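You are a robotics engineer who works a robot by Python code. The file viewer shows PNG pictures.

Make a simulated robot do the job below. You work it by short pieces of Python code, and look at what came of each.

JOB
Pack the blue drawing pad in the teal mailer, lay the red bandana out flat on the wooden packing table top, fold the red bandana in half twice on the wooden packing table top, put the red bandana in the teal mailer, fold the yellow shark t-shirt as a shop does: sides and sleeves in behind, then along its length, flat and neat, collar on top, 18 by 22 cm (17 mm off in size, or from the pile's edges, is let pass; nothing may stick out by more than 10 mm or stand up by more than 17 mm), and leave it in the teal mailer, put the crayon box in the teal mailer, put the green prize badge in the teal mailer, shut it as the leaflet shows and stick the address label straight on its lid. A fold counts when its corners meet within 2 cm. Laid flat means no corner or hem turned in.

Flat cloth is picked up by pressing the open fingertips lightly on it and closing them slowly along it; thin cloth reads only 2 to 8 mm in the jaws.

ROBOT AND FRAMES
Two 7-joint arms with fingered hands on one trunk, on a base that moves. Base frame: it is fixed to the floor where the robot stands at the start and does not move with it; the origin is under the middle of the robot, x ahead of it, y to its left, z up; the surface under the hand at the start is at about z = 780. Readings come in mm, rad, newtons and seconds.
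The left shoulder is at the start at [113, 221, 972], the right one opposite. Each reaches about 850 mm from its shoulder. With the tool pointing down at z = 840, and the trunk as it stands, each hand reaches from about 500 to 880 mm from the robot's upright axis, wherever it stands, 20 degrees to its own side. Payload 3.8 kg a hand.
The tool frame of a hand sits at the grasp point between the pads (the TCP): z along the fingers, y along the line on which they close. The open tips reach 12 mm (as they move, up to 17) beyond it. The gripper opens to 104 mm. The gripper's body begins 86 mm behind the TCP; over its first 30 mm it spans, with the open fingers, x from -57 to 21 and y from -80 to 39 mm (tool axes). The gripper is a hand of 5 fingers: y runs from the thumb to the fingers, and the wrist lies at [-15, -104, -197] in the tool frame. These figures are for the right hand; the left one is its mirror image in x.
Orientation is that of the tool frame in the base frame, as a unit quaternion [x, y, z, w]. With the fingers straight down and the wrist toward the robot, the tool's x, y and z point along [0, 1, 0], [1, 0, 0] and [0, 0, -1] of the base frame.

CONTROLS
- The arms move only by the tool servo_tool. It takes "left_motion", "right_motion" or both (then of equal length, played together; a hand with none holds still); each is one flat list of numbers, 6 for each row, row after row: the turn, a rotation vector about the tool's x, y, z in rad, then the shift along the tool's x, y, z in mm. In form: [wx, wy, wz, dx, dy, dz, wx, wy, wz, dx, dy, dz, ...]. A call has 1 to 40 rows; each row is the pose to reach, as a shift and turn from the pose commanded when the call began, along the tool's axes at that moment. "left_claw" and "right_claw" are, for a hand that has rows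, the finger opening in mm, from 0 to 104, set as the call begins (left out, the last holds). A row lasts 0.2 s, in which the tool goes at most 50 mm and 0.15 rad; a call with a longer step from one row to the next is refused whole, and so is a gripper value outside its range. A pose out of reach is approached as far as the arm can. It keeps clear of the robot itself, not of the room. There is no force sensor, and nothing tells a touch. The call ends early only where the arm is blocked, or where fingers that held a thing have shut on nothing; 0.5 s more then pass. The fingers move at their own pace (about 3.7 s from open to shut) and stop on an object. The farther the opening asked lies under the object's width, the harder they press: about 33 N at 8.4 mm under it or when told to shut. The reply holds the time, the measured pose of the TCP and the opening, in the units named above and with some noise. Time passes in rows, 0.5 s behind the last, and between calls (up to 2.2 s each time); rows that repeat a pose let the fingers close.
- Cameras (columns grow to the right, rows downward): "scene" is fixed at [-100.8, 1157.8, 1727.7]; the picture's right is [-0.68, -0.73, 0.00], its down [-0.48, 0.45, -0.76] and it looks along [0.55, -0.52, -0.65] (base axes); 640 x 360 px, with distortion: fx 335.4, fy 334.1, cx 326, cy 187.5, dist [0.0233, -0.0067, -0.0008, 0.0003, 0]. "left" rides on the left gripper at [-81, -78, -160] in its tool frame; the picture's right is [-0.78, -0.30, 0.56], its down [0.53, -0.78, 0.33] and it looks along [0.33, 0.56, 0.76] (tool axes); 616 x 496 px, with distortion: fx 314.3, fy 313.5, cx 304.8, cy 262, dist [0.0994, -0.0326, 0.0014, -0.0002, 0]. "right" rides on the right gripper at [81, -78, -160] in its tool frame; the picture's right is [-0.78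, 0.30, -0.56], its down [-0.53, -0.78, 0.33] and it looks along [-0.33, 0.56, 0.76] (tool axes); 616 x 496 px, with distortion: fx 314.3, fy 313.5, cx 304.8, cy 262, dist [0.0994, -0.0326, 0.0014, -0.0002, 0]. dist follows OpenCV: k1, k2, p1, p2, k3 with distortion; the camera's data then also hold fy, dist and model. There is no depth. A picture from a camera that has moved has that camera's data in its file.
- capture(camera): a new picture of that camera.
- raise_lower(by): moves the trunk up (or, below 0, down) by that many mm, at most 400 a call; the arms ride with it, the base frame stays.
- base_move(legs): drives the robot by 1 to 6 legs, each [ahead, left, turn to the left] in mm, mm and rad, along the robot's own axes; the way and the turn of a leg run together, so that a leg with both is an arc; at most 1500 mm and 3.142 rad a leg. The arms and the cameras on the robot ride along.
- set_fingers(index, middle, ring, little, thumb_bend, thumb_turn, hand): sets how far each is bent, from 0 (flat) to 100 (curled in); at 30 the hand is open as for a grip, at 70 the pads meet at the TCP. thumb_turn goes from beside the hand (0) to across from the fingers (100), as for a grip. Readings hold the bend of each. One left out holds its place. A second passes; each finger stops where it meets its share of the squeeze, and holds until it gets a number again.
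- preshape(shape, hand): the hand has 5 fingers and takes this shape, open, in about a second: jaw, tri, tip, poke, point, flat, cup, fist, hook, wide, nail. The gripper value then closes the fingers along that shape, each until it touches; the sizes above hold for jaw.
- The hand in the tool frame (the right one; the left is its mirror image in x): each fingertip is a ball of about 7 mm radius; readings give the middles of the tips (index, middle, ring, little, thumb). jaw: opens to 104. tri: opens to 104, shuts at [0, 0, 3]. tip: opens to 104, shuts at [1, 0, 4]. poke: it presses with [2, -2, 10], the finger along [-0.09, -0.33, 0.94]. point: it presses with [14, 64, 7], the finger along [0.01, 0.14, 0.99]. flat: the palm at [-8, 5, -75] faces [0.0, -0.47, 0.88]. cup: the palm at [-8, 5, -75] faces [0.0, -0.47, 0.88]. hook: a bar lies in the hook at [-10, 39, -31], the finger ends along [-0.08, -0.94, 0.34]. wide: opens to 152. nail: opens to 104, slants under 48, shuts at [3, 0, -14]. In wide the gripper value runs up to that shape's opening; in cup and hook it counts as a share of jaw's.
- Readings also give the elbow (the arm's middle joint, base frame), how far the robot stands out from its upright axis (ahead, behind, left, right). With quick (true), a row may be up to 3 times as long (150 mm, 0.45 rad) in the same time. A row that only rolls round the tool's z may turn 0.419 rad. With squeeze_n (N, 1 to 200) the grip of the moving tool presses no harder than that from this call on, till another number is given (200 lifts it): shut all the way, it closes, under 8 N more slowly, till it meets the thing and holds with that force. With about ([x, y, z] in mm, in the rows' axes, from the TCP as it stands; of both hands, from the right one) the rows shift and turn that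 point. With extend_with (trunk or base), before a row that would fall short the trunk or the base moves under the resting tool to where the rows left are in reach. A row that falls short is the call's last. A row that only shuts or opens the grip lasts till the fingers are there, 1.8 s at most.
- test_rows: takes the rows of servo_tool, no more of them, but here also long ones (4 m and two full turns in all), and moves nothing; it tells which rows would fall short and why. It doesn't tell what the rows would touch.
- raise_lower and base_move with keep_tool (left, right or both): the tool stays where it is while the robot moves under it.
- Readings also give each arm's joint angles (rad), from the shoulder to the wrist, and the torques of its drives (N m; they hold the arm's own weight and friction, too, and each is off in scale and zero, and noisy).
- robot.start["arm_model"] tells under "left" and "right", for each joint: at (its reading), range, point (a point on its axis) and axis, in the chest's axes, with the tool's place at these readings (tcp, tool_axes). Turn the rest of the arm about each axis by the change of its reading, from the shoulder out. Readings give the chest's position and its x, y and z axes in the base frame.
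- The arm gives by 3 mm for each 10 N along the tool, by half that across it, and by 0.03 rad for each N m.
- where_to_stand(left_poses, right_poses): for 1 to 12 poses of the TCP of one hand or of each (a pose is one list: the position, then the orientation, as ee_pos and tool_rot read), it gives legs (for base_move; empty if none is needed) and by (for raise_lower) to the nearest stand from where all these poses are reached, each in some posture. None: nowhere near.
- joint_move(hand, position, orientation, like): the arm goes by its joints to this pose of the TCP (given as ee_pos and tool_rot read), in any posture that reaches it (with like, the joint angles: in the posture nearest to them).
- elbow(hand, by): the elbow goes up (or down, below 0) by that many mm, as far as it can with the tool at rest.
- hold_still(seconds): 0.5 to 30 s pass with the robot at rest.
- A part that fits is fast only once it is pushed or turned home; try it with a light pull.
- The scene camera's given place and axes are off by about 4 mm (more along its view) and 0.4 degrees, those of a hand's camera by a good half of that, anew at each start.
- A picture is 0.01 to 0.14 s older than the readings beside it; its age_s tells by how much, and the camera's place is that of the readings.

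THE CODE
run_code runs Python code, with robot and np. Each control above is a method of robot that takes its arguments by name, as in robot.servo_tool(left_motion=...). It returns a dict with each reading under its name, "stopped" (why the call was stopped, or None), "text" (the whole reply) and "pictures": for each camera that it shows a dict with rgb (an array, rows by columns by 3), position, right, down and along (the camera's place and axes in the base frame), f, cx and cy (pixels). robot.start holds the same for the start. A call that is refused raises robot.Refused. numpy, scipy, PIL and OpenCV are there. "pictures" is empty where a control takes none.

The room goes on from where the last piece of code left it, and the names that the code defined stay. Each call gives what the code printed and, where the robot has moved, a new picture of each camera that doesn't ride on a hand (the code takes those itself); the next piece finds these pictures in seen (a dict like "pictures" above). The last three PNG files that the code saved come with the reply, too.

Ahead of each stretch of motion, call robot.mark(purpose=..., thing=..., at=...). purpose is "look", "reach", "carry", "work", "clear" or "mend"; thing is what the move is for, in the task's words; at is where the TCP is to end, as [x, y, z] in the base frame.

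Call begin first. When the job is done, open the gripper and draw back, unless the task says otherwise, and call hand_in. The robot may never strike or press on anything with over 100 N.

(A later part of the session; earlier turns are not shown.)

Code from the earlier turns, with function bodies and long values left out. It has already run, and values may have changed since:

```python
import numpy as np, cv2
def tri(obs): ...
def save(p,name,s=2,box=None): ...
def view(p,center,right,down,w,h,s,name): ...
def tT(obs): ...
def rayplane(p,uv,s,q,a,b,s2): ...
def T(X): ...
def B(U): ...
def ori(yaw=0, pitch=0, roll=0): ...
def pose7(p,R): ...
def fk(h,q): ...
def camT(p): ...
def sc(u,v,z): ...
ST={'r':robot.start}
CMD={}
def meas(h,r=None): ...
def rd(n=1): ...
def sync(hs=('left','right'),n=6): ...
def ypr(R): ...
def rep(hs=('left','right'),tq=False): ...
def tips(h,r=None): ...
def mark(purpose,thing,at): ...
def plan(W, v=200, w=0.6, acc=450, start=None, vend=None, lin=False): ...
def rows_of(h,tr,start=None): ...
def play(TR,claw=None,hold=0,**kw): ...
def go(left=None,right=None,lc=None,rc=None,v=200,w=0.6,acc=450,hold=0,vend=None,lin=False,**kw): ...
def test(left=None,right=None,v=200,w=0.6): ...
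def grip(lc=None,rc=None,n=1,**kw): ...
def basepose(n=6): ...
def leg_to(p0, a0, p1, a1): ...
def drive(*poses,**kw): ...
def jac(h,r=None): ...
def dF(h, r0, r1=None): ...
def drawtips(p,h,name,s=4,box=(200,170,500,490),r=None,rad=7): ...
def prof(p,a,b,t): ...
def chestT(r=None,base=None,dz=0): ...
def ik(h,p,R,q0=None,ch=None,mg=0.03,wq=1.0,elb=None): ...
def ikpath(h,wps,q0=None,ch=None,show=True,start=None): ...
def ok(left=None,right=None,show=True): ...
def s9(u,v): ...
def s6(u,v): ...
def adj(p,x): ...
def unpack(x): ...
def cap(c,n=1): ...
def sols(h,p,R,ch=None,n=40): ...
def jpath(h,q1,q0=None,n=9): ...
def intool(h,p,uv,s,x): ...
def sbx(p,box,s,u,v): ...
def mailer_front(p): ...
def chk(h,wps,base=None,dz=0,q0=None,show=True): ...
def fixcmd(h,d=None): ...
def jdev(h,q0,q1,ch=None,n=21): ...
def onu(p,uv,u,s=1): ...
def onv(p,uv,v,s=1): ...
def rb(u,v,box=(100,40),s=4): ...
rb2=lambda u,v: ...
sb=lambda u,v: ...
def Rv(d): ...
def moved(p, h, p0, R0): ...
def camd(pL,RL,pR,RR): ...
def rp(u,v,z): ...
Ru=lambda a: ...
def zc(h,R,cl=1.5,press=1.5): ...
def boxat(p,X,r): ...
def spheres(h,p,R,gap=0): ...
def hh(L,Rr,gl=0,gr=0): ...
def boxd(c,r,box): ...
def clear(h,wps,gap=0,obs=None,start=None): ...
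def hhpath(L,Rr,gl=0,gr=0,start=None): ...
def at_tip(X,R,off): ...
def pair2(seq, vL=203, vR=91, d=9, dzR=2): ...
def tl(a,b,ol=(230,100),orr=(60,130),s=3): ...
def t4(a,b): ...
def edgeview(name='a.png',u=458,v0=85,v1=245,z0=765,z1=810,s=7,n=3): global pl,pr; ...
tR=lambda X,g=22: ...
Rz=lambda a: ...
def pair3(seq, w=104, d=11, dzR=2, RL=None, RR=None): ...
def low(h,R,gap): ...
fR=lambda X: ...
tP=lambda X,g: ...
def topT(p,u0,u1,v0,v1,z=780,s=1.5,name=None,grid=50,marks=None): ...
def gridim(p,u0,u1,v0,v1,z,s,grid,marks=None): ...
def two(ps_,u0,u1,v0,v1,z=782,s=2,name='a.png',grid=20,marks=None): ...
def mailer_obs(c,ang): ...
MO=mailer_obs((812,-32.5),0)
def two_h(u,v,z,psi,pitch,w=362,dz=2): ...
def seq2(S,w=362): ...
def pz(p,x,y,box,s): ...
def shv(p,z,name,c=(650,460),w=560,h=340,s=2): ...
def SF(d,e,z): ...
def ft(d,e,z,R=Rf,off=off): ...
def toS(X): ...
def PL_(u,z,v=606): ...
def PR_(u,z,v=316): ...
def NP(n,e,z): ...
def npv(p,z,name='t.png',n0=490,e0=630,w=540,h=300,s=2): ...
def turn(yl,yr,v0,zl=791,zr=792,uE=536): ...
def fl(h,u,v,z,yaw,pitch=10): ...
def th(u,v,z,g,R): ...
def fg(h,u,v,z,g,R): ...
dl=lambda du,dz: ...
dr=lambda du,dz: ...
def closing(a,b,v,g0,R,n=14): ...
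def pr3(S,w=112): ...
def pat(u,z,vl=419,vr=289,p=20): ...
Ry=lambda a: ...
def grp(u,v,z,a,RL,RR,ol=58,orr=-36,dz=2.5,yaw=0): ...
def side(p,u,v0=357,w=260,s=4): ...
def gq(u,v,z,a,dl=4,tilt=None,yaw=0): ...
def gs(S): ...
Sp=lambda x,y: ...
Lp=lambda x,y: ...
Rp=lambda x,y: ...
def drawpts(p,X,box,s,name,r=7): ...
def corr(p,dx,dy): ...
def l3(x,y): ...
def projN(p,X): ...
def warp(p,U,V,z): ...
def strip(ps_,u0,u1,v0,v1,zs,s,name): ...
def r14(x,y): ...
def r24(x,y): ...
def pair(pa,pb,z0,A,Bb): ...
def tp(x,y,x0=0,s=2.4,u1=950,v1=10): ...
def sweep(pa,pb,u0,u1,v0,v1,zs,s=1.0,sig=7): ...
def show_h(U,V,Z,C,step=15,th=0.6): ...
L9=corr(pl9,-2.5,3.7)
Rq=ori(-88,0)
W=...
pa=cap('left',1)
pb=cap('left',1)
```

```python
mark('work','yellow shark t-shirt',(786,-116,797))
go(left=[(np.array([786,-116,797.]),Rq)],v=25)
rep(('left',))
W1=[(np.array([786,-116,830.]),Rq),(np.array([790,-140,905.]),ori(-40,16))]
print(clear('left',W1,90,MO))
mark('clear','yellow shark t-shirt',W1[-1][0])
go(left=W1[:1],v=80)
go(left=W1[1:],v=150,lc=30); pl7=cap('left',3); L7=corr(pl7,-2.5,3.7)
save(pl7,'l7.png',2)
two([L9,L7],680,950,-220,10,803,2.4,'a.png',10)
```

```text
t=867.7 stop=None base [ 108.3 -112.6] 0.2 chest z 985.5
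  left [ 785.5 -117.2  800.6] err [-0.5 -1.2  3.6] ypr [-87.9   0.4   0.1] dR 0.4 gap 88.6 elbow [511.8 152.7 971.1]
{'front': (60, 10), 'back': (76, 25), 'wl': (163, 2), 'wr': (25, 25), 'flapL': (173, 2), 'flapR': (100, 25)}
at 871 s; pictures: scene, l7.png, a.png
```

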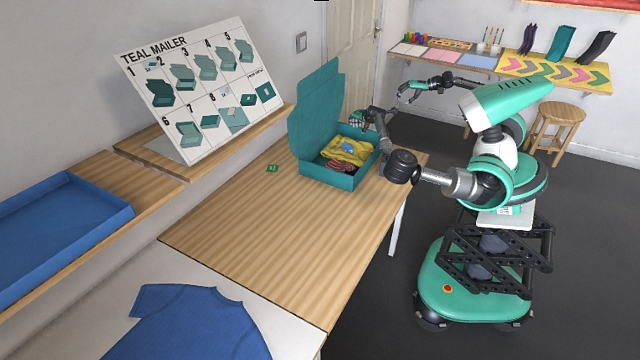

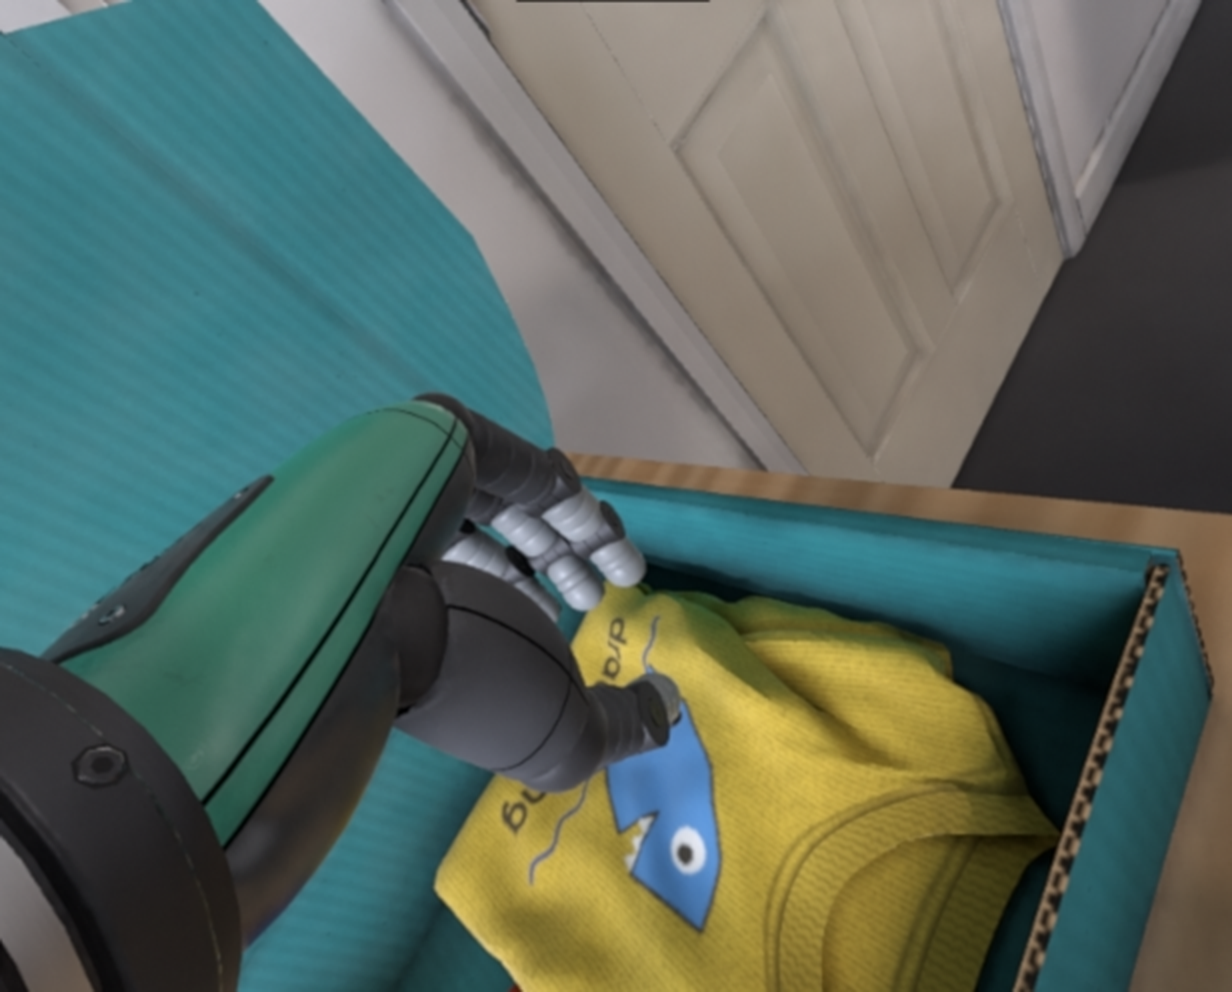

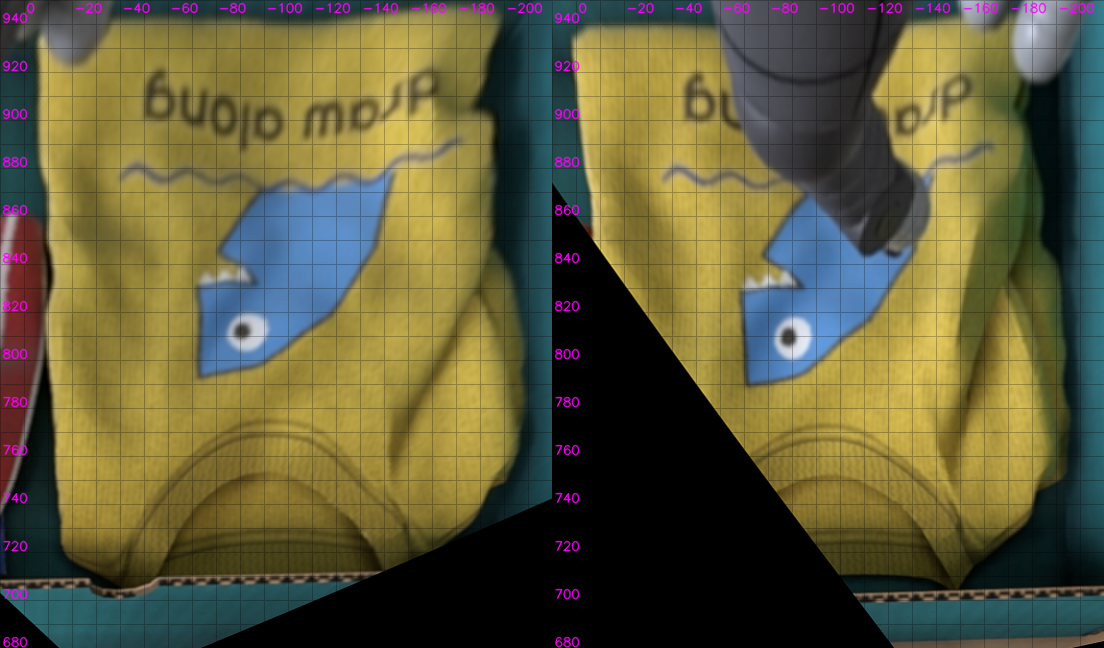

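```python
W=[(np.array([785,-195,930.]),ori(-30,20))]
print(hhpath(W,[CMD['right']],30,30))
mark('look','yellow shark t-shirt',W[-1][0])
go(left=W,v=150); pl10=cap('left',4); L10=corr(pl10,-2.5,3.7); print(camT(L10)['position'])
save(pl10,'l7.png',2)
two([L7,L10],690,960,-230,-130,803,3.6,'a.png',10)
U,V,Z,C=sweep(L7,L10,720,935,-212,-120,np.arange(783,830,1.0),sig=4); show_h(U,V,Z,C,6)
```

```text
(156.5, (0, 0))
[ 632.  -197.7 1055.2]
     -120 -126 -132 -138 -144 -150 -156 -162 -168 -174 -180 -186 -192 -198 -204 -210
 935  823    .    .    .    .    .  818  820  821  810  783    .  807    .  783  783
 929  826    .    .    .    .    .  818    .    .  791    .    .  783    .  783  783
 923  829    .    .    .    .    .    .    .    .    .    .    .  783  783  783  783
 917    .    .    .    .  811    .    .    .  783    .  783    .  783  783  783  783
 911    .    .    .    .  815    .    .    .  783  783  783  783  783  783  783  783
 905    .    .    .  812  819    .    .    .    .  783  786  783  784  785  785  783
 899    .    .    .  817  824    .    .  783  783  783  790  783  785  787  787  784
 893    .    .    .  822  829    .    .  783  786  786  793  786  787  788  788  786
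 887    .    .    .  828    .    .    .  783    .  791  797  790  789  788  789  799
 881    .    .  804  797  793  783  793  789    .    .  794    .  789  788  789  800
 875    .    .  810  803  800  783  799  795    .    .    .    .  791  788  788  785
 869    .    .  816  810  806  797  805  801    .    .    .    .    .  786  786  785
 863    .    .  822  818  813  801    .  808    .    .    .    .    .  786  786  786
 857    .    .  828  824  818  804    .  805  803    .  804    .    .  787  786  800
 851    .    .    .  829  800  800  806  809  809  808  806    .    .  789  786  787
 845    .    .    .  829  802  804  809  812  813  810  805  802  794  791  787  787
 839  809  797  799    .  797  807  810  813  814  807  806  804  797  790  788  788
 833  814  802  804  788  803  809  812  814  814  806  803  802  799  791  789  789
 827  802  804  783  796  806  811  813  814  814  802  803  800  798  793  790  789
 821  805  805  788  802  808  812  814  815  814  801  804  801  799  794  791  792
 815  806  805  804  804  807  811  814  814  800  800  804  804  799  795  793  794
 809  806  803  801  806  808  811  813  814  802  802  804  805  801  796  795  796
 803  810  798  796  798  810  811  813  803  803  803  805  805  802  796  792  784
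 797  792  790  798  802  812  811  813  804  804  804  805  806  803  793  790  787
 791  793  794  799  805  805  810  808  803  803  804  805  806  804  792  792  788
 785  798  798  802  829  826  807  804  799  798  799  806  807  805  792    .  790
 779  801  799    .    .  802  802  801  797  796  798  806  808  806  795  788    .
 773  803  801    .    .    .  799  797  795  795  798  802  809  809  801  801  803
 767  807  806  805    .    .  797  792  792  795  798  800  811  810  805  804  805
 761  810  810  810  810    .  800  791  790  796  797  801  808  812  806  804  806
 755  810  814  815  815  808  806  793  789    .  783  802  806  806  810  791  787
 749  783  819  819  817  812    .    .    .    .  783  803  802  801  800  794  789
 743  794  791  824  821  818    .    .    .    .  790  801  800  799  799  795  799
 737    .    .    .    .  822  816  814  807  796  783  794  795  797  797  811  807
 731    .    .    .    .    .    .  820  811  800  786  793  793  795  793  783  812
 725    .    .    .  783    .    .  818  818  789  789  791  791  793  788  815  786
at 872 s; pictures: scene, l7.png, a.png
```

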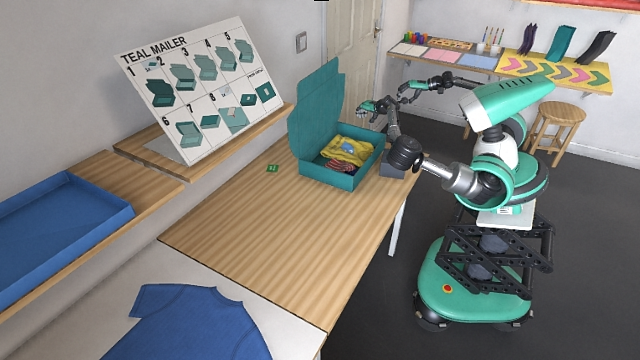

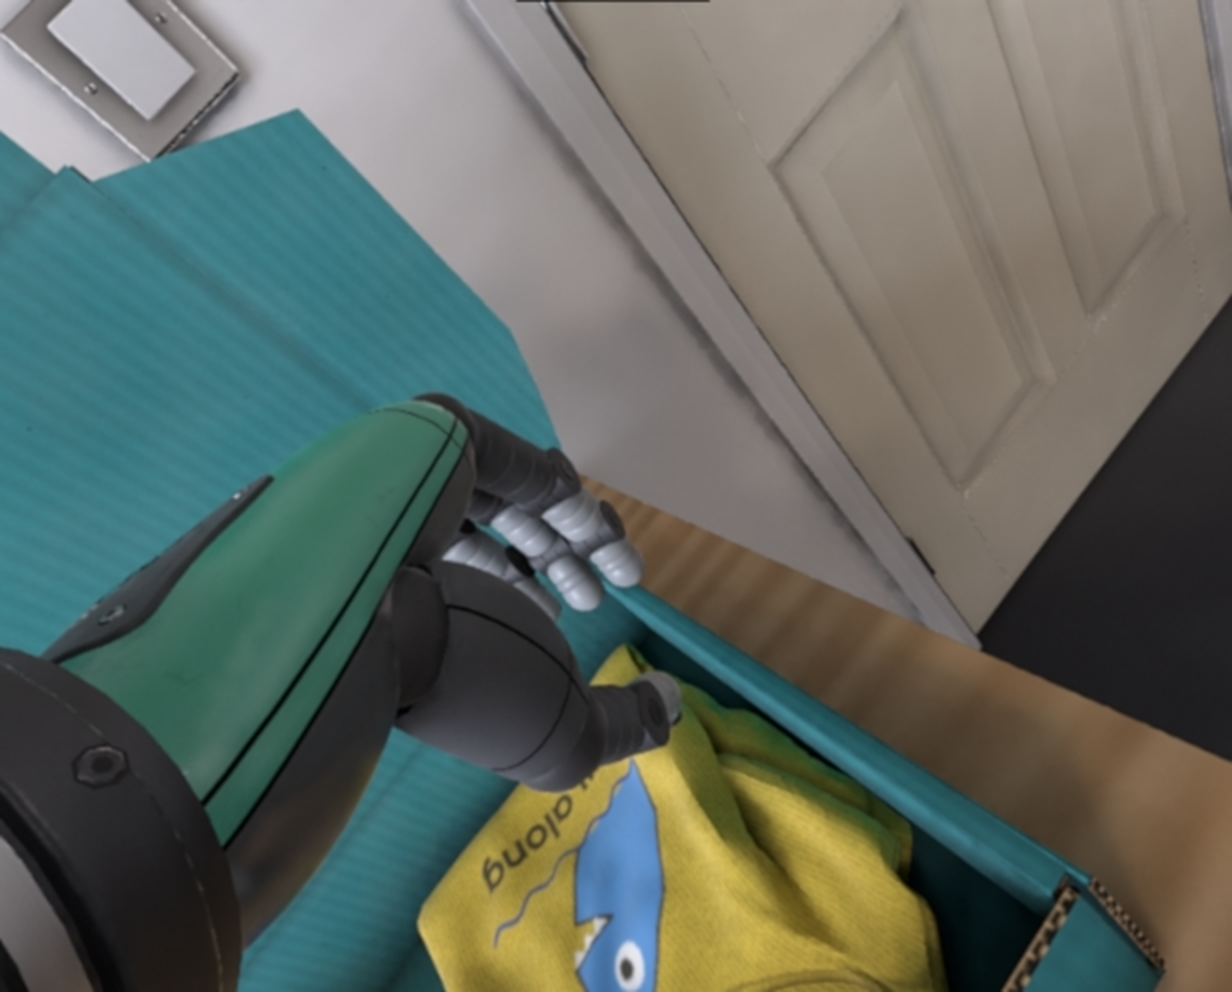

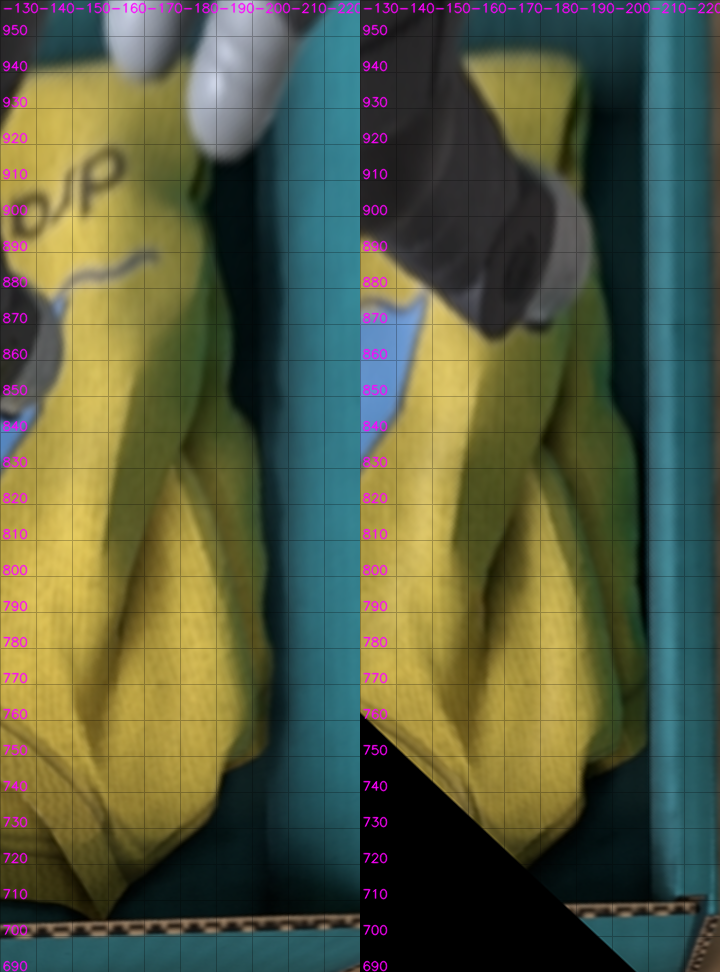

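```python
Rq=ori(-86,0)
W=[(np.array([792,-135,885.]),ori(-62,8)),(np.array([796,-108,835.]),Rq),(np.array([796,-108,797.]),Rq)]
print(clear('left',W,88,MO)); ok(left=W)
mark('work','yellow shark t-shirt',(796,-98,797))
go(left=W[:2],lc=88,v=110,w=0.55)
go(left=W[2:],v=55); rep(('left',))
go(left=[(np.array([796,-98,797.]),Rq)],v=25); rep(('left',))
W1=[(np.array([796,-98,832.]),Rq),(np.array([790,-120,905.]),ori(-45,14))]
mark('clear','yellow shark t-shirt',(785,-190,950))
go(left=W1[:1],v=80)
go(left=W1[1:],v=150,lc=30); pl7=cap('left',3); L7=corr(pl7,-2.5,3.7)
go(left=[(np.array([775,-190,950.]),ori(-30,22))],v=150); pl10=cap('left',4); L10=corr(pl10,-2.5,3.7)
save(pl10,'l7.png',2)
two([L7,L10],680,950,-220,10,803,2.4,'a.png',10)
U,V,Z,C=sweep(L7,L10,720,935,-205,-5,np.arange(788,836,1.0),sig=6); show_h(U,V,Z,C,10)
```

```text
{'front': (64, 9), 'back': (75, 25), 'wl': (149, 2), 'wr': (25, 12), 'flapL': (162, 2), 'flapR': (92, 25)}
t=876.5 stop=None base [ 108.2 -112.4] 0.2 chest z 985.8
  left [ 796.2 -108.   801.6] err [0.2 0.  4.6] ypr [-86.    0.2   0.3] dR 0.4 gap 89.7 elbow [511.9 149.4 970.9]
t=877.6 stop=None base [ 108.2 -112.5] 0.2 chest z 985.3
  left [795.9 -99.9 801.3] err [-0.1 -1.9  4.3] ypr [-86.1   0.2   0.3] dR 0.4 gap 86.9 elbow [511.2 158.1 974. ]
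       -5  -15  -25  -35  -45  -55  -65  -75  -85  -95 -105 -115 -125 -135 -145 -155 -165 -175 -185 -195
 935  806  810  810  810  810    .    .    .    .  788  809    .    .    .  820  835  834  796  832  833
 925  810  810  810  832  811    .    .    .    .    .  815    .    .    .  821  835  835  796    .    .
 915  815  807  812  809  810    .    .    .    .    .  822    .    .    .  825    .    .    .  790  788
 905  802  806  813  809  810    .    .    .    .    .  831    .    .    .    .    .    .    .  829  791
 895    .    .    .  808  808    .    .    .    .    .    .    .    .    .    .    .    .    .    .  793
 885    .    .    .    .    .    .    .    .    .    .    .    .    .    .    .    .    .    .    .  795
 875    .    .    .    .    .    .    .    .    .    .    .    .  788    .    .    .    .    .  795  795
 865    .    .    .    .    .    .    .    .    .    .    .    .  799    .    .    .    .    .    .  794
 855  788    .    .    .    .    .  834    .    .    .    .  804  807    .    .  813  813    .    .  793
 845  799  798    .  821  821    .    .    .    .    .    .  811  814    .  817  819  816    .    .  794
 835    .    .  822    .  830    .    .    .    .    .    .    .    .  816  819  818  815  812    .  795
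 825    .    .    .    .  833    .    .    .    .  800    .  810  814  817  819  817  813  812  803  797
 815    .    .    .    .  800    .    .    .    .  807  808  813  814  817  817  814  812  811  802  798
 805    .    .    .    .  813  818    .    .    .    .    .    .  814  816  816  812  808  809  803  799
 795    .    .    .    .    .  835    .    .    .    .    .    .    .  815  814  808  807  810  804  799
 785    .    .    .    .    .    .    .    .    .    .    .    .    .  817  811  805  806  811  807    .
 775    .    .    .    .    .    .    .    .    .    .    .  794  793    .  804  802  803  813  810  797
 765    .    .    .    .    .    .    .    .    .    .    .  801  801  798  798  797  801  812  814    .
 755    .    .    .    .    .    .    .    .    .    .    .  808  807  801    .  796  833  810  814  817
 745    .    .    .    .    .    .    .    .    .    .    .    .    .    .    .    .    .  806  805    .
 735    .    .    .    .    .    .    .    .    .    .    .    .    .    .    .  801  793  800  802  802
 725    .    .    .    .    .    .    .    .    .    .    .    .    .    .    .    .  796  797  798  795
at 882 s; pictures: scene, l7.png, a.png
```

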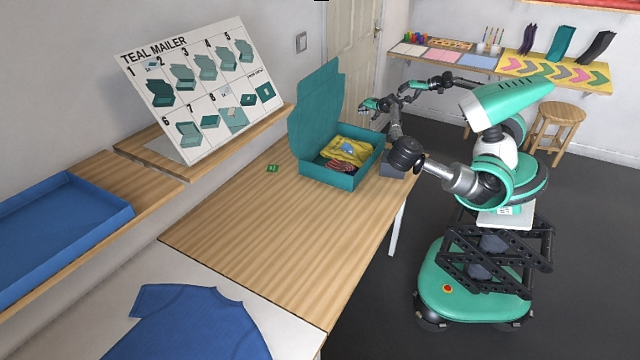

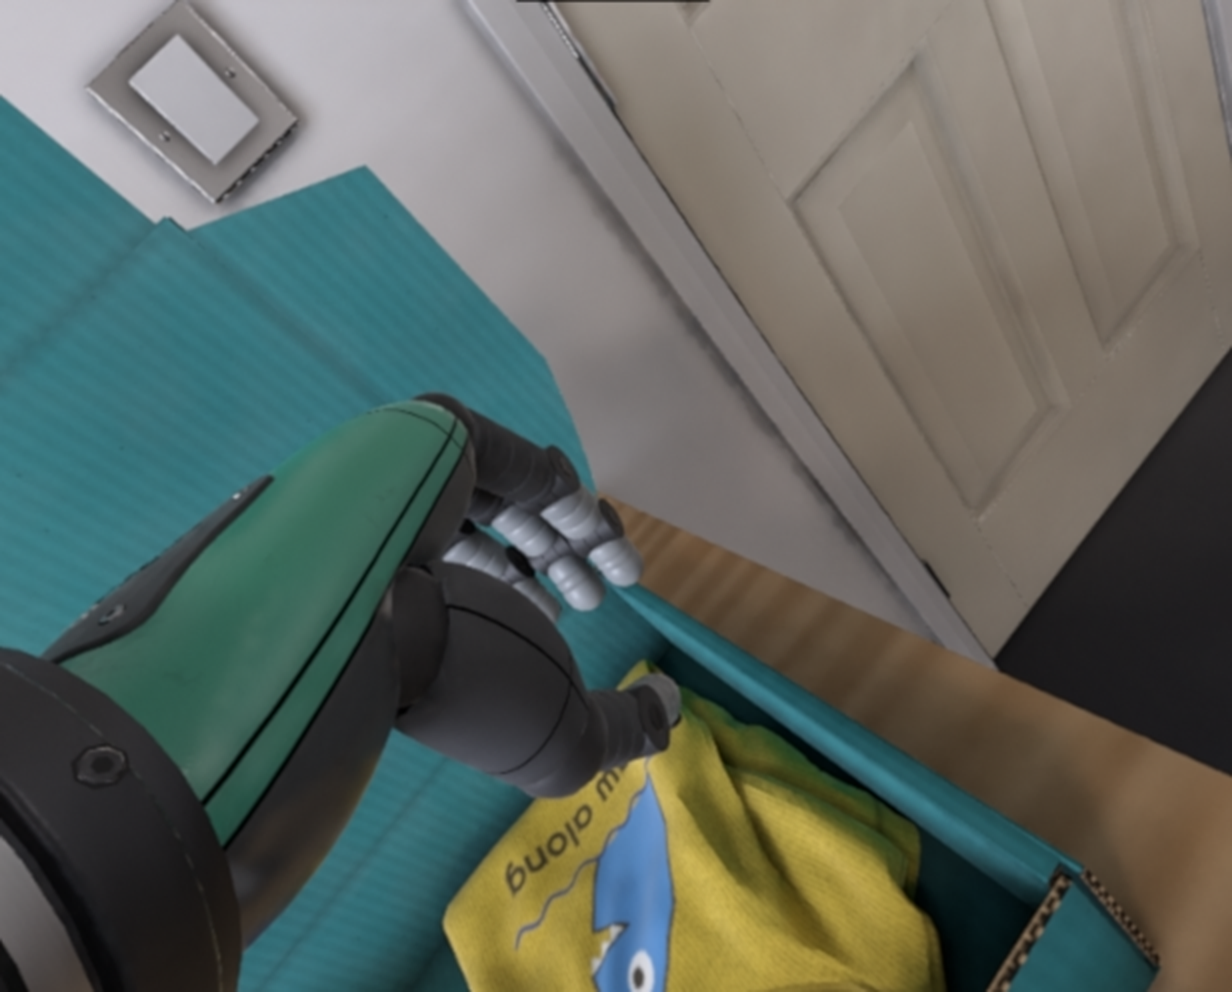

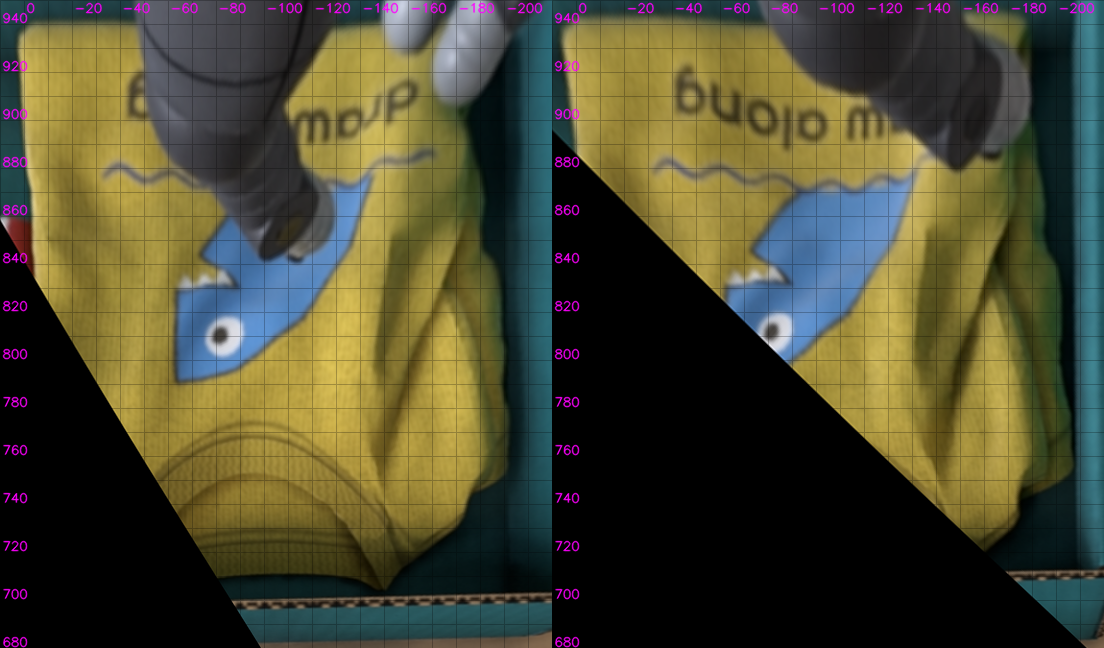

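```python
mark('mend','yellow shark t-shirt',(720,-92,793))
ST['r']=robot.preshape(shape='tip',hand='left')
p,R=CMD['left']; print(np.round((tips('left')-p)@R,1)); rep(('left',))
Rq=ori(-90,0)
W=[(np.array([740,-115,900.]),ori(-70,6)),(np.array([723,-91,850.]),Rq),(np.array([722,-91,815.]),Rq)]
print(clear('left',W+[(np.array([722,-102,792.]),Rq)],100,MO)); chk('left',W); ok(left=W)
topT(L7,680,800,-200,10,792,4,'a.png',10)
```

```text
[[  1.   56.1   2.4]
 [ 10.1  -2.8 -44.3]
 [ 26.1  -7.  -52.4]
 [ 37.1  -7.5 -58.1]
 [  1.3 -58.1   1.7]]
t=883.3 stop=None base [ 108.2 -112.4] 0.2 chest z 986.1
  left [ 775.2 -188.8  950.7] err [0.2 1.2 0.7] ypr [-30.1  22.1   0. ] dR 0.1 gap 95.9 elbow [ 480.8  200.3 1075.8]
{'front': (15, 8), 'back': (94, 24), 'wl': (142, 2), 'wr': (33, 25), 'flapL': (201, 2), 'flapR': (103, 20)}
left None [0.0, 0.0, 0.0] [1.87, 0.5, -1.34, 1.32, 1.91, -1.28, -0.8] [490.9 225.7 959.4]
at 884 s; pictures: scene, a.png
```

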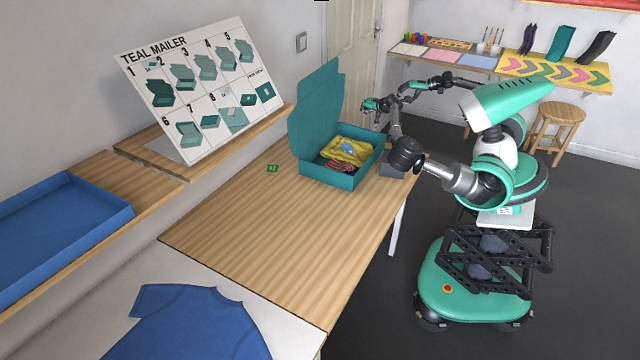

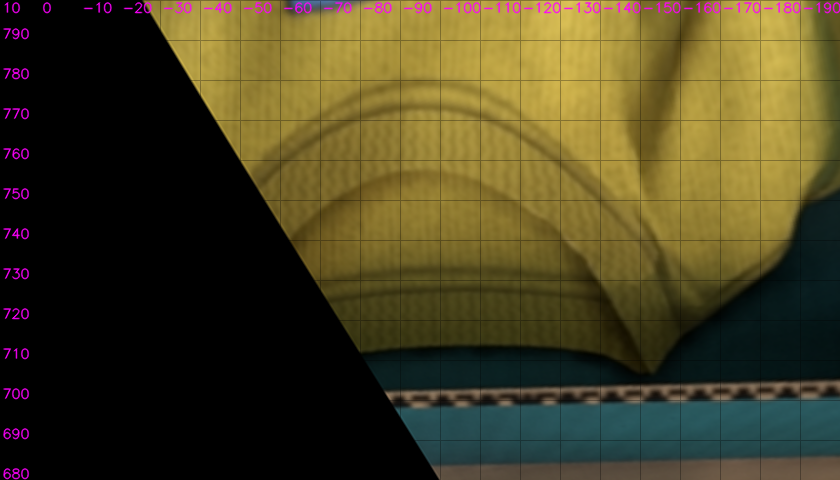

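```python
W=[(np.array([740,-115,900.]),ori(-70,6)),(np.array([725,-89,850.]),Rq),(np.array([725,-89,815.]),Rq)]
go(left=W,v=130,w=0.6)
go(left=[(np.array([725,-89,791.]),Rq)],v=45); rep(('left',))
pa=cap('left',1); save(pa,'l0.png',2)
```

```text
t=887.7 stop=None base [ 108.2 -112.4] 0.2 chest z 985.2
  left [725.4 -88.5 791.8] err [0.4 0.5 0.8] ypr [-89.8   0.    0.1] dR 0.3 gap 98.1 elbow [489.1 230.4 970. ]
at 888 s; pictures: scene, l0.png
```

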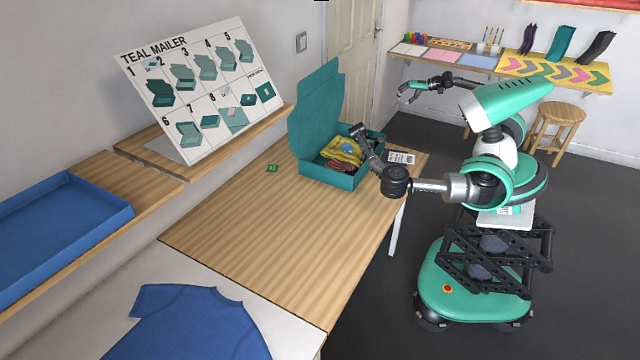

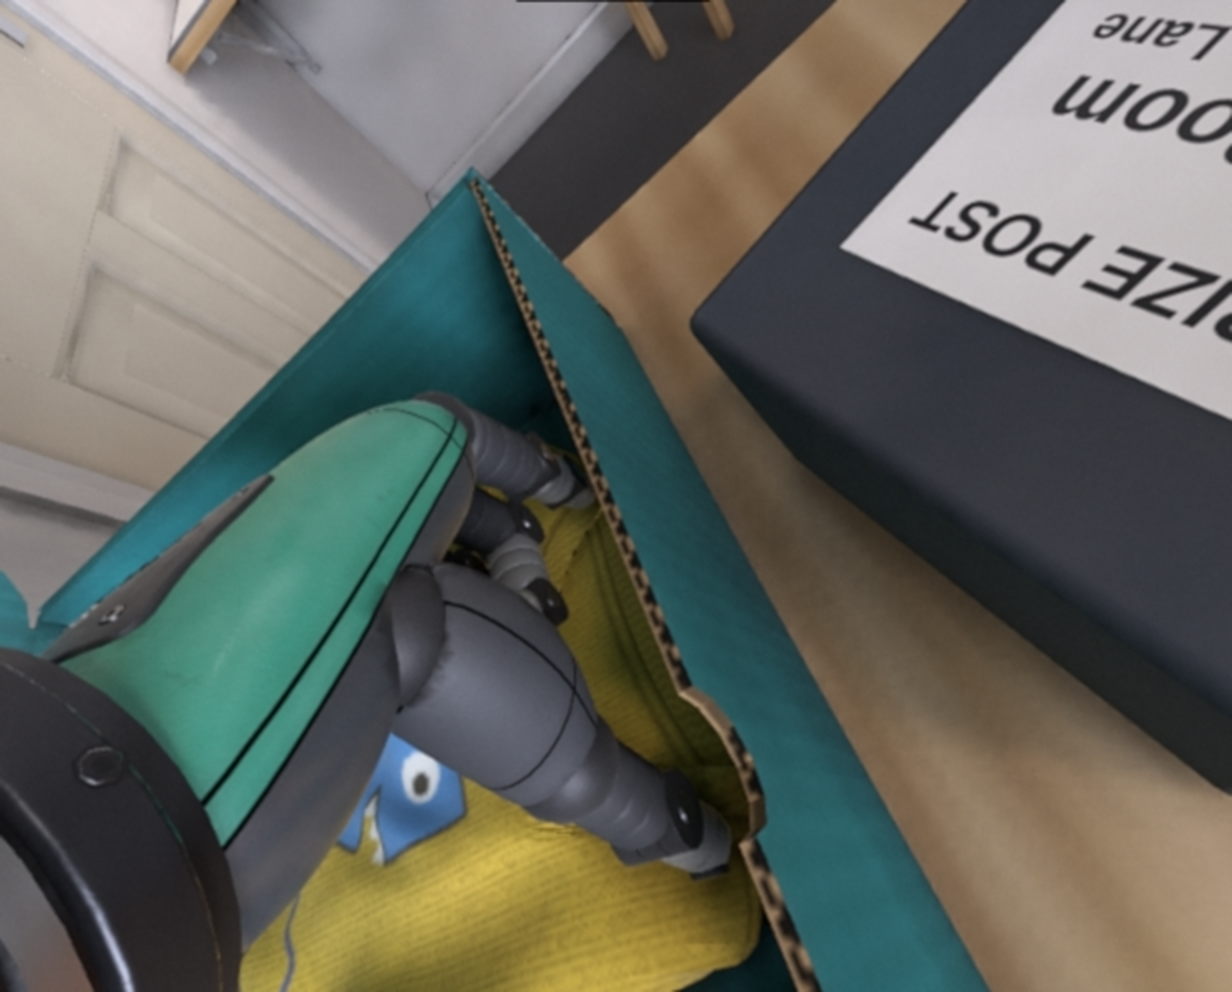

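```python
go(left=[(np.array([725,-89,788.7]),Rq),(np.array([724,-102,788.7]),Rq)],v=22); rep(('left',))
W1=[(np.array([725,-102,830.]),Rq),(np.array([735,-106,885.]),ori(-80,2)),(np.array([790,-120,910.]),ori(-45,14))]
print(clear('left',W1,100,MO))
mark('clear','yellow shark t-shirt',(775,-190,950))
go(left=W1,v=130); pl7=cap('left',3); L7=corr(pl7,-2.5,3.7)
go(left=[(np.array([775,-190,950.]),ori(-30,22))],v=150); pl11=cap('left',4); L11=corr(pl11,-2.5,3.7)
two([L10,L11],680,950,-220,10,803,2.4,'a.png',10)
two([L7],680,950,-220,10,803,2.4,'b.png',10)
```

```text
t=889.0 stop=None base [ 108.2 -112.4] 0.2 chest z 985.2
  left [ 723.9 -101.6  790.8] err [-0.1  0.4  2.1] ypr [-89.8   0.    0.2] dR 0.3 gap 88.3 elbow [493.1 222.7 970.1]
{'front': (20, 8), 'back': (72, 25), 'wl': (147, 2), 'wr': (33, 25), 'flapL': (205, 2), 'flapR': (111, 21)}
at 895 s; pictures: scene, a.png, b.png
```

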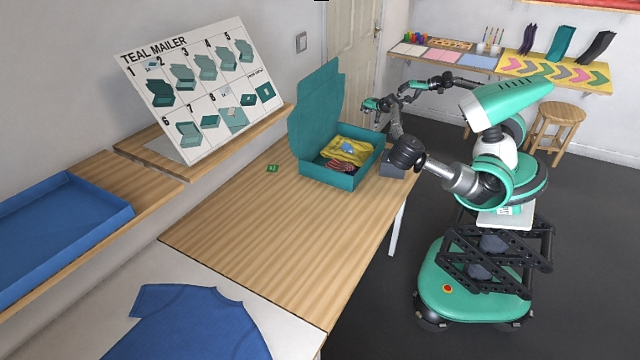

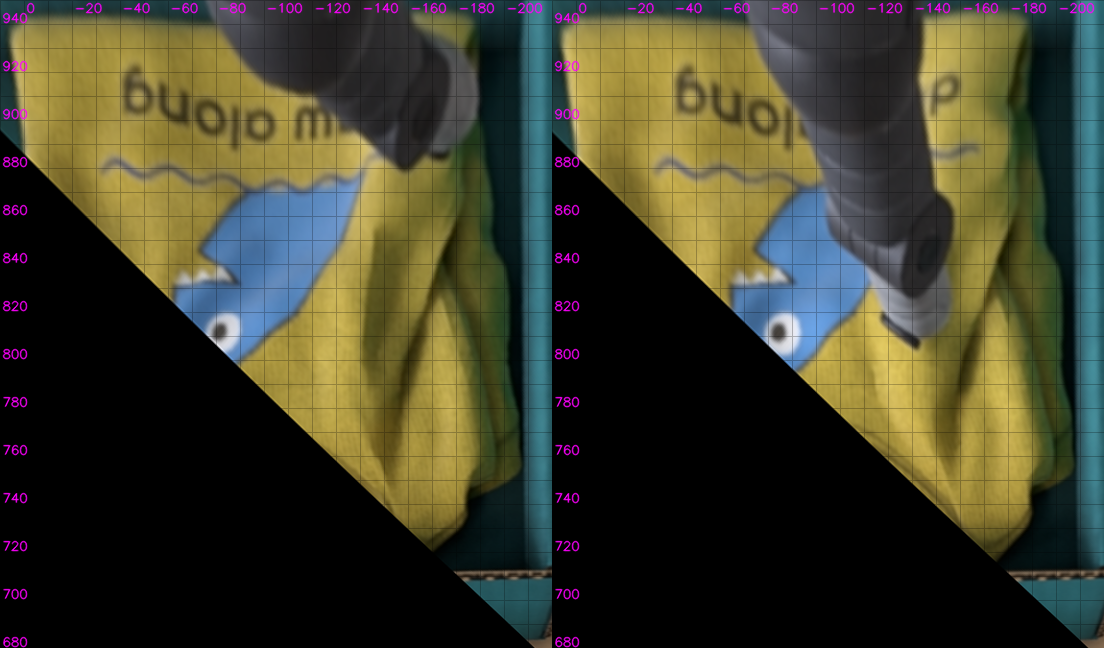

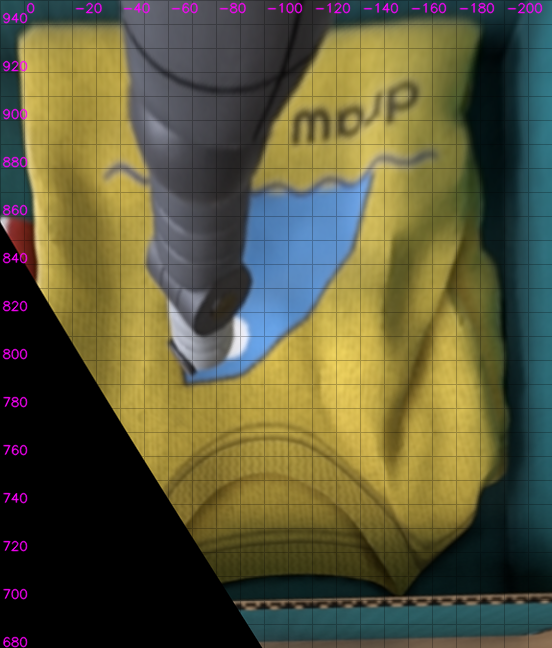

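```python
ST['r']=robot.preshape(shape='jaw',hand='left')
Rq=ori(-82,12)
W=[(np.array([800,-120,890.]),ori(-60,14)),(np.array([812,-100,835.]),Rq),(np.array([812,-106,812.]),Rq),(np.array([812,-135,810.]),Rq),(np.array([812,-166,808.]),Rq)]
print(clear('left',W,0,MO),low('left',Rq,0)); ok(left=W)
mark('work','yellow shark t-shirt',W[-1][0])
go(left=W[:2],lc=0,v=70,w=0.4); rep(('left',))
```

```text
{'front': (61, 0), 'back': (68, 4), 'wl': (114, 2), 'wr': (12, 14), 'flapL': (127, 2), 'flapR': (82, 26)} -12.09773632874349
t=901.9 stop=None base [ 108.2 -112.4] 0.2 chest z 984.8
  left [812.4 -99.4 835.8] err [0.4 0.6 0.8] ypr [-81.8  12.1   0. ] dR 0.3 gap 14.4 elbow [507.8 176.9 967.9]
at 902 s; pictures: scene
```

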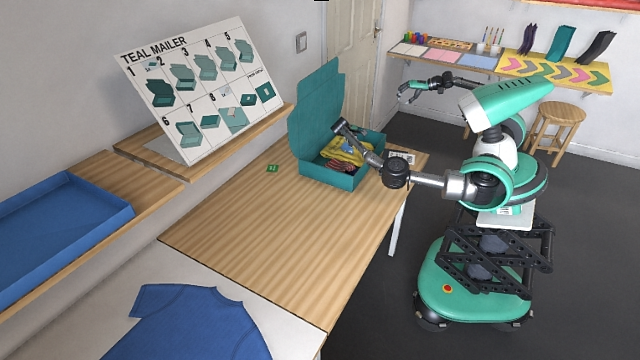

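```python
go(left=W[2:],v=50); rep(('left',))
W1=[(np.array([812,-164,838.]),Rq),(np.array([790,-120,910.]),ori(-45,14))]
mark('clear','yellow shark t-shirt',(775,-190,950))
go(left=W1,v=130); pl7=cap('left',3); L7=corr(pl7,-2.5,3.7)
go(left=[(np.array([775,-190,950.]),ori(-30,22))],v=150); pl12=cap('left',4); L12=corr(pl12,-2.5,3.7)
two([L7,L12],680,950,-220,10,803,2.4,'a.png',10)
save(pl7,'l7.png',2)
U,V,Z,C=sweep(L7,L12,720,935,-205,-5,np.arange(788,830,1.0),sig=6); show_h(U,V,Z,C,10)
```

```text
t=904.6 stop=None base [ 108.2 -112.4] 0.2 chest z 984.9
  left [ 811.9 -165.   809.8] err [-0.1  1.   1.8] ypr [-81.9  12.1   0. ] dR 0.2 gap 0.0 elbow [514.  130.8 960. ]
       -5  -15  -25  -35  -45  -55  -65  -75  -85  -95 -105 -115 -125 -135 -145 -155 -165 -175 -185 -195
 935  825  827  811  804  808  808  822    .    .    .    .    .    .  796    .  829    .  794    .  802
 925  829  829  812  804  810  829    .  798    .    .    .    .    .    .    .    .  794  794    .  803
 915  824  814  818  817  818  820  794  806    .    .    .    .    .    .    .    .  801  800  805  804
 905  793  794  800  828  827  819  800  793  788    .    .    .    .    .    .    .    .  808  805  805
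 895  791  793  794  790  829  822  807  802  794  788    .    .    .    .    .    .    .    .  805  804
 885    .  793  793    .    .  824  820  812  803  797  793    .    .    .  788    .    .    .  804  801
 875    .  796    .    .    .    .  826  820  809  804  802  793  788  791  791  788    .    .  806  792
 865    .    .    .    .    .    .    .  798  820  811  811  802  796  797  798  794  789    .    .  792
 855    .    .    .    .    .    .    .  808  811  814  814  810  804  801  801  800  797    .    .  794
 845  827    .    .    .    .    .    .    .  820  810  810  809  807  804  803  804  804    .    .    .
 835    .    .    .    .    .    .    .    .    .  805  807  807  807  807  806  806  806  829    .    .
 825    .    .    .    .    .    .    .    .    .    .  807  807  805  807  807  806  807  821  817    .
 815    .    .    .    .    .    .    .    .    .    .  804  805  806  807  806  805  810  820  816    .
 805    .    .    .    .    .  788    .    .    .    .    .  806  807  808  806  801  817  819  814  810
 795    .    .    .    .    .  796  788    .    .    .    .    .  812  810  805  803  810  816  814  811
 785    .    .    .    .    .  816  800  792    .    .    .    .    .    .  810  807  812  812  812  811
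 775    .    .    .    .    .    .  821  811    .    .    .    .    .    .    .  814  812  811  811  811
 765    .    .    .    .    .    .    .  829    .    .    .    .    .    .    .    .  808  807  807  811
 755    .    .    .    .    .    .    .    .    .    .    .    .    .    .    .    .  800  803  804  804
 745    .    .    .    .    .    .    .    .    .    .    .    .    .    .    .    .    .  800  803  799
 735    .    .    .    .    .    .    .    .    .    .    .    .    .    .    .    .    .  796  798  795
 725    .    .    .    .    .    .    .    .    .    .    .    .    .    .    .  825  814  799  795  794
at 909 s; pictures: scene, a.png, l7.png
```

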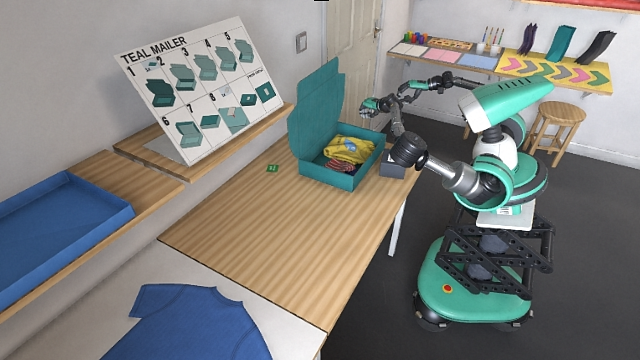

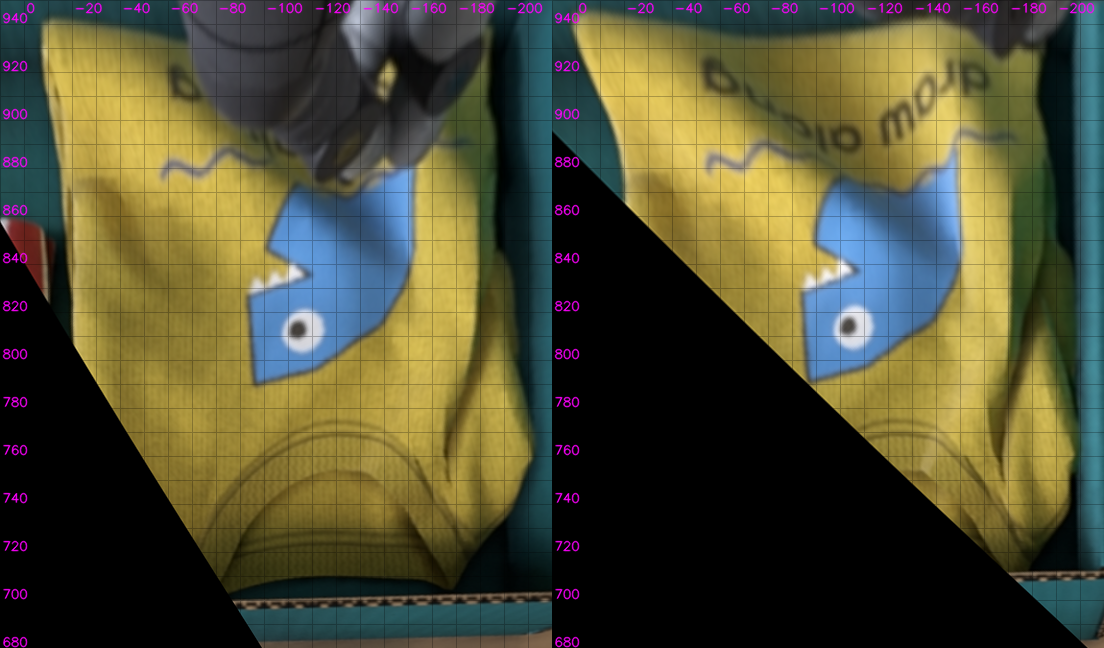

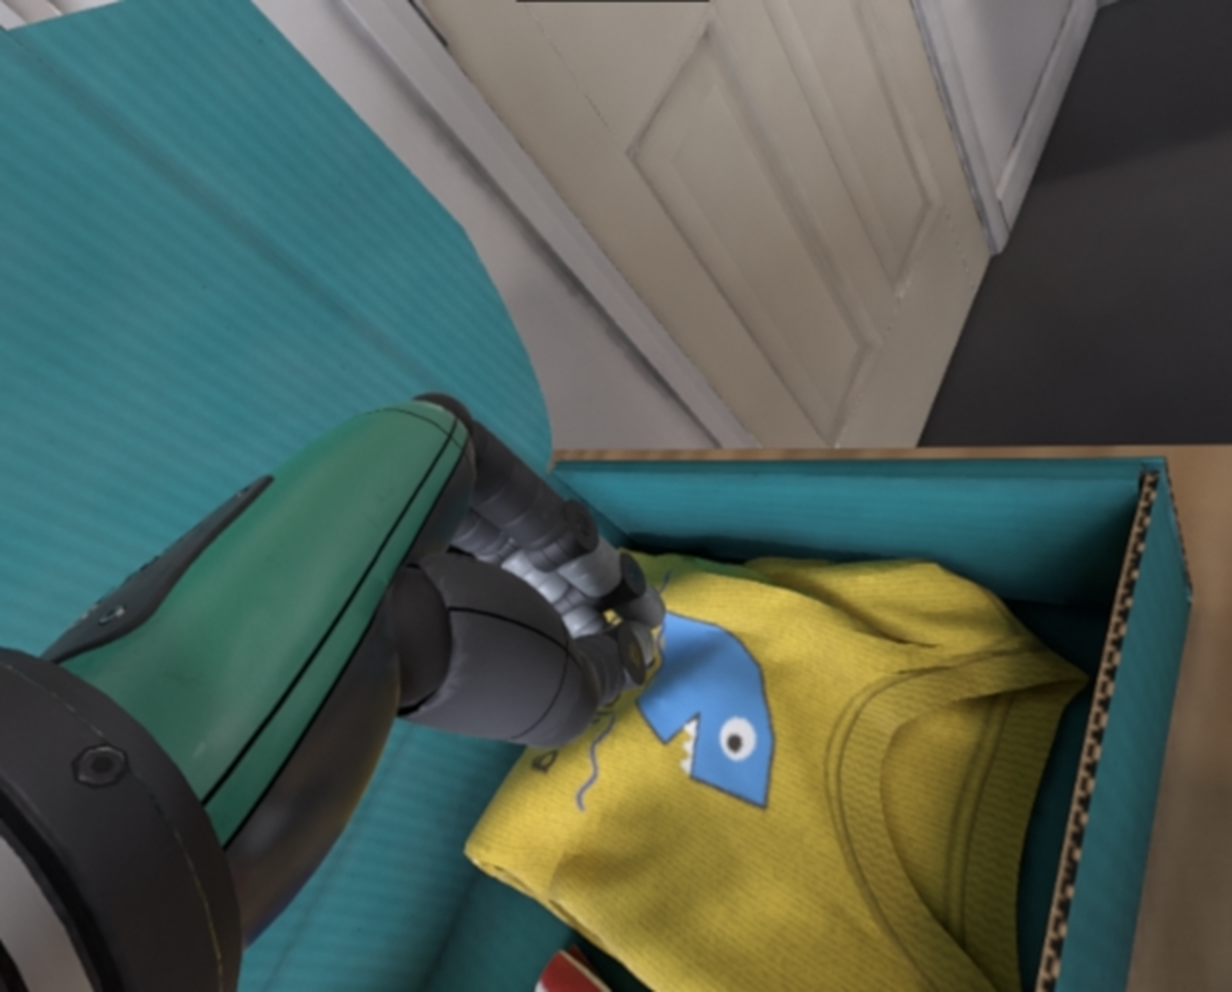

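```python
W=[(np.array([800,-85,890.]),ori(-60,14)),(np.array([812,-52,840.]),Rq),(np.array([812,-52,809.]),Rq)]
print(clear('left',W,0,MO))
mark('mend','yellow shark t-shirt',(812,-28,809))
go(left=W[:2],v=150,w=0.6); pa=cap('left',2)
go(left=W[2:],v=55)
go(left=[(np.array([812,-38,809.]),Rq)],v=30); rep(('left',)); pb=cap('left',2)
two([corr(pa,-2.5,3.7),corr(pb,-2.5,3.7)],680,950,-220,20,803,2.4,'a.png',10)
save(pb,'l0.png',2)
```

```text
{'front': (62, 0), 'back': (68, 4), 'wl': (80, 2), 'wr': (72, 12), 'flapL': (101, 2), 'flapR': (139, 22)}
t=913.2 stop=None base [ 108.2 -112.4] 0.2 chest z 986.2
  left [811.2 -37.6 810.7] err [-0.8  0.4  1.7] ypr [-81.8  12.2  -0.1] dR 0.3 gap 0.0 elbow [495.1 215.8 962.9]
at 914 s; pictures: scene, a.png, l0.png
```

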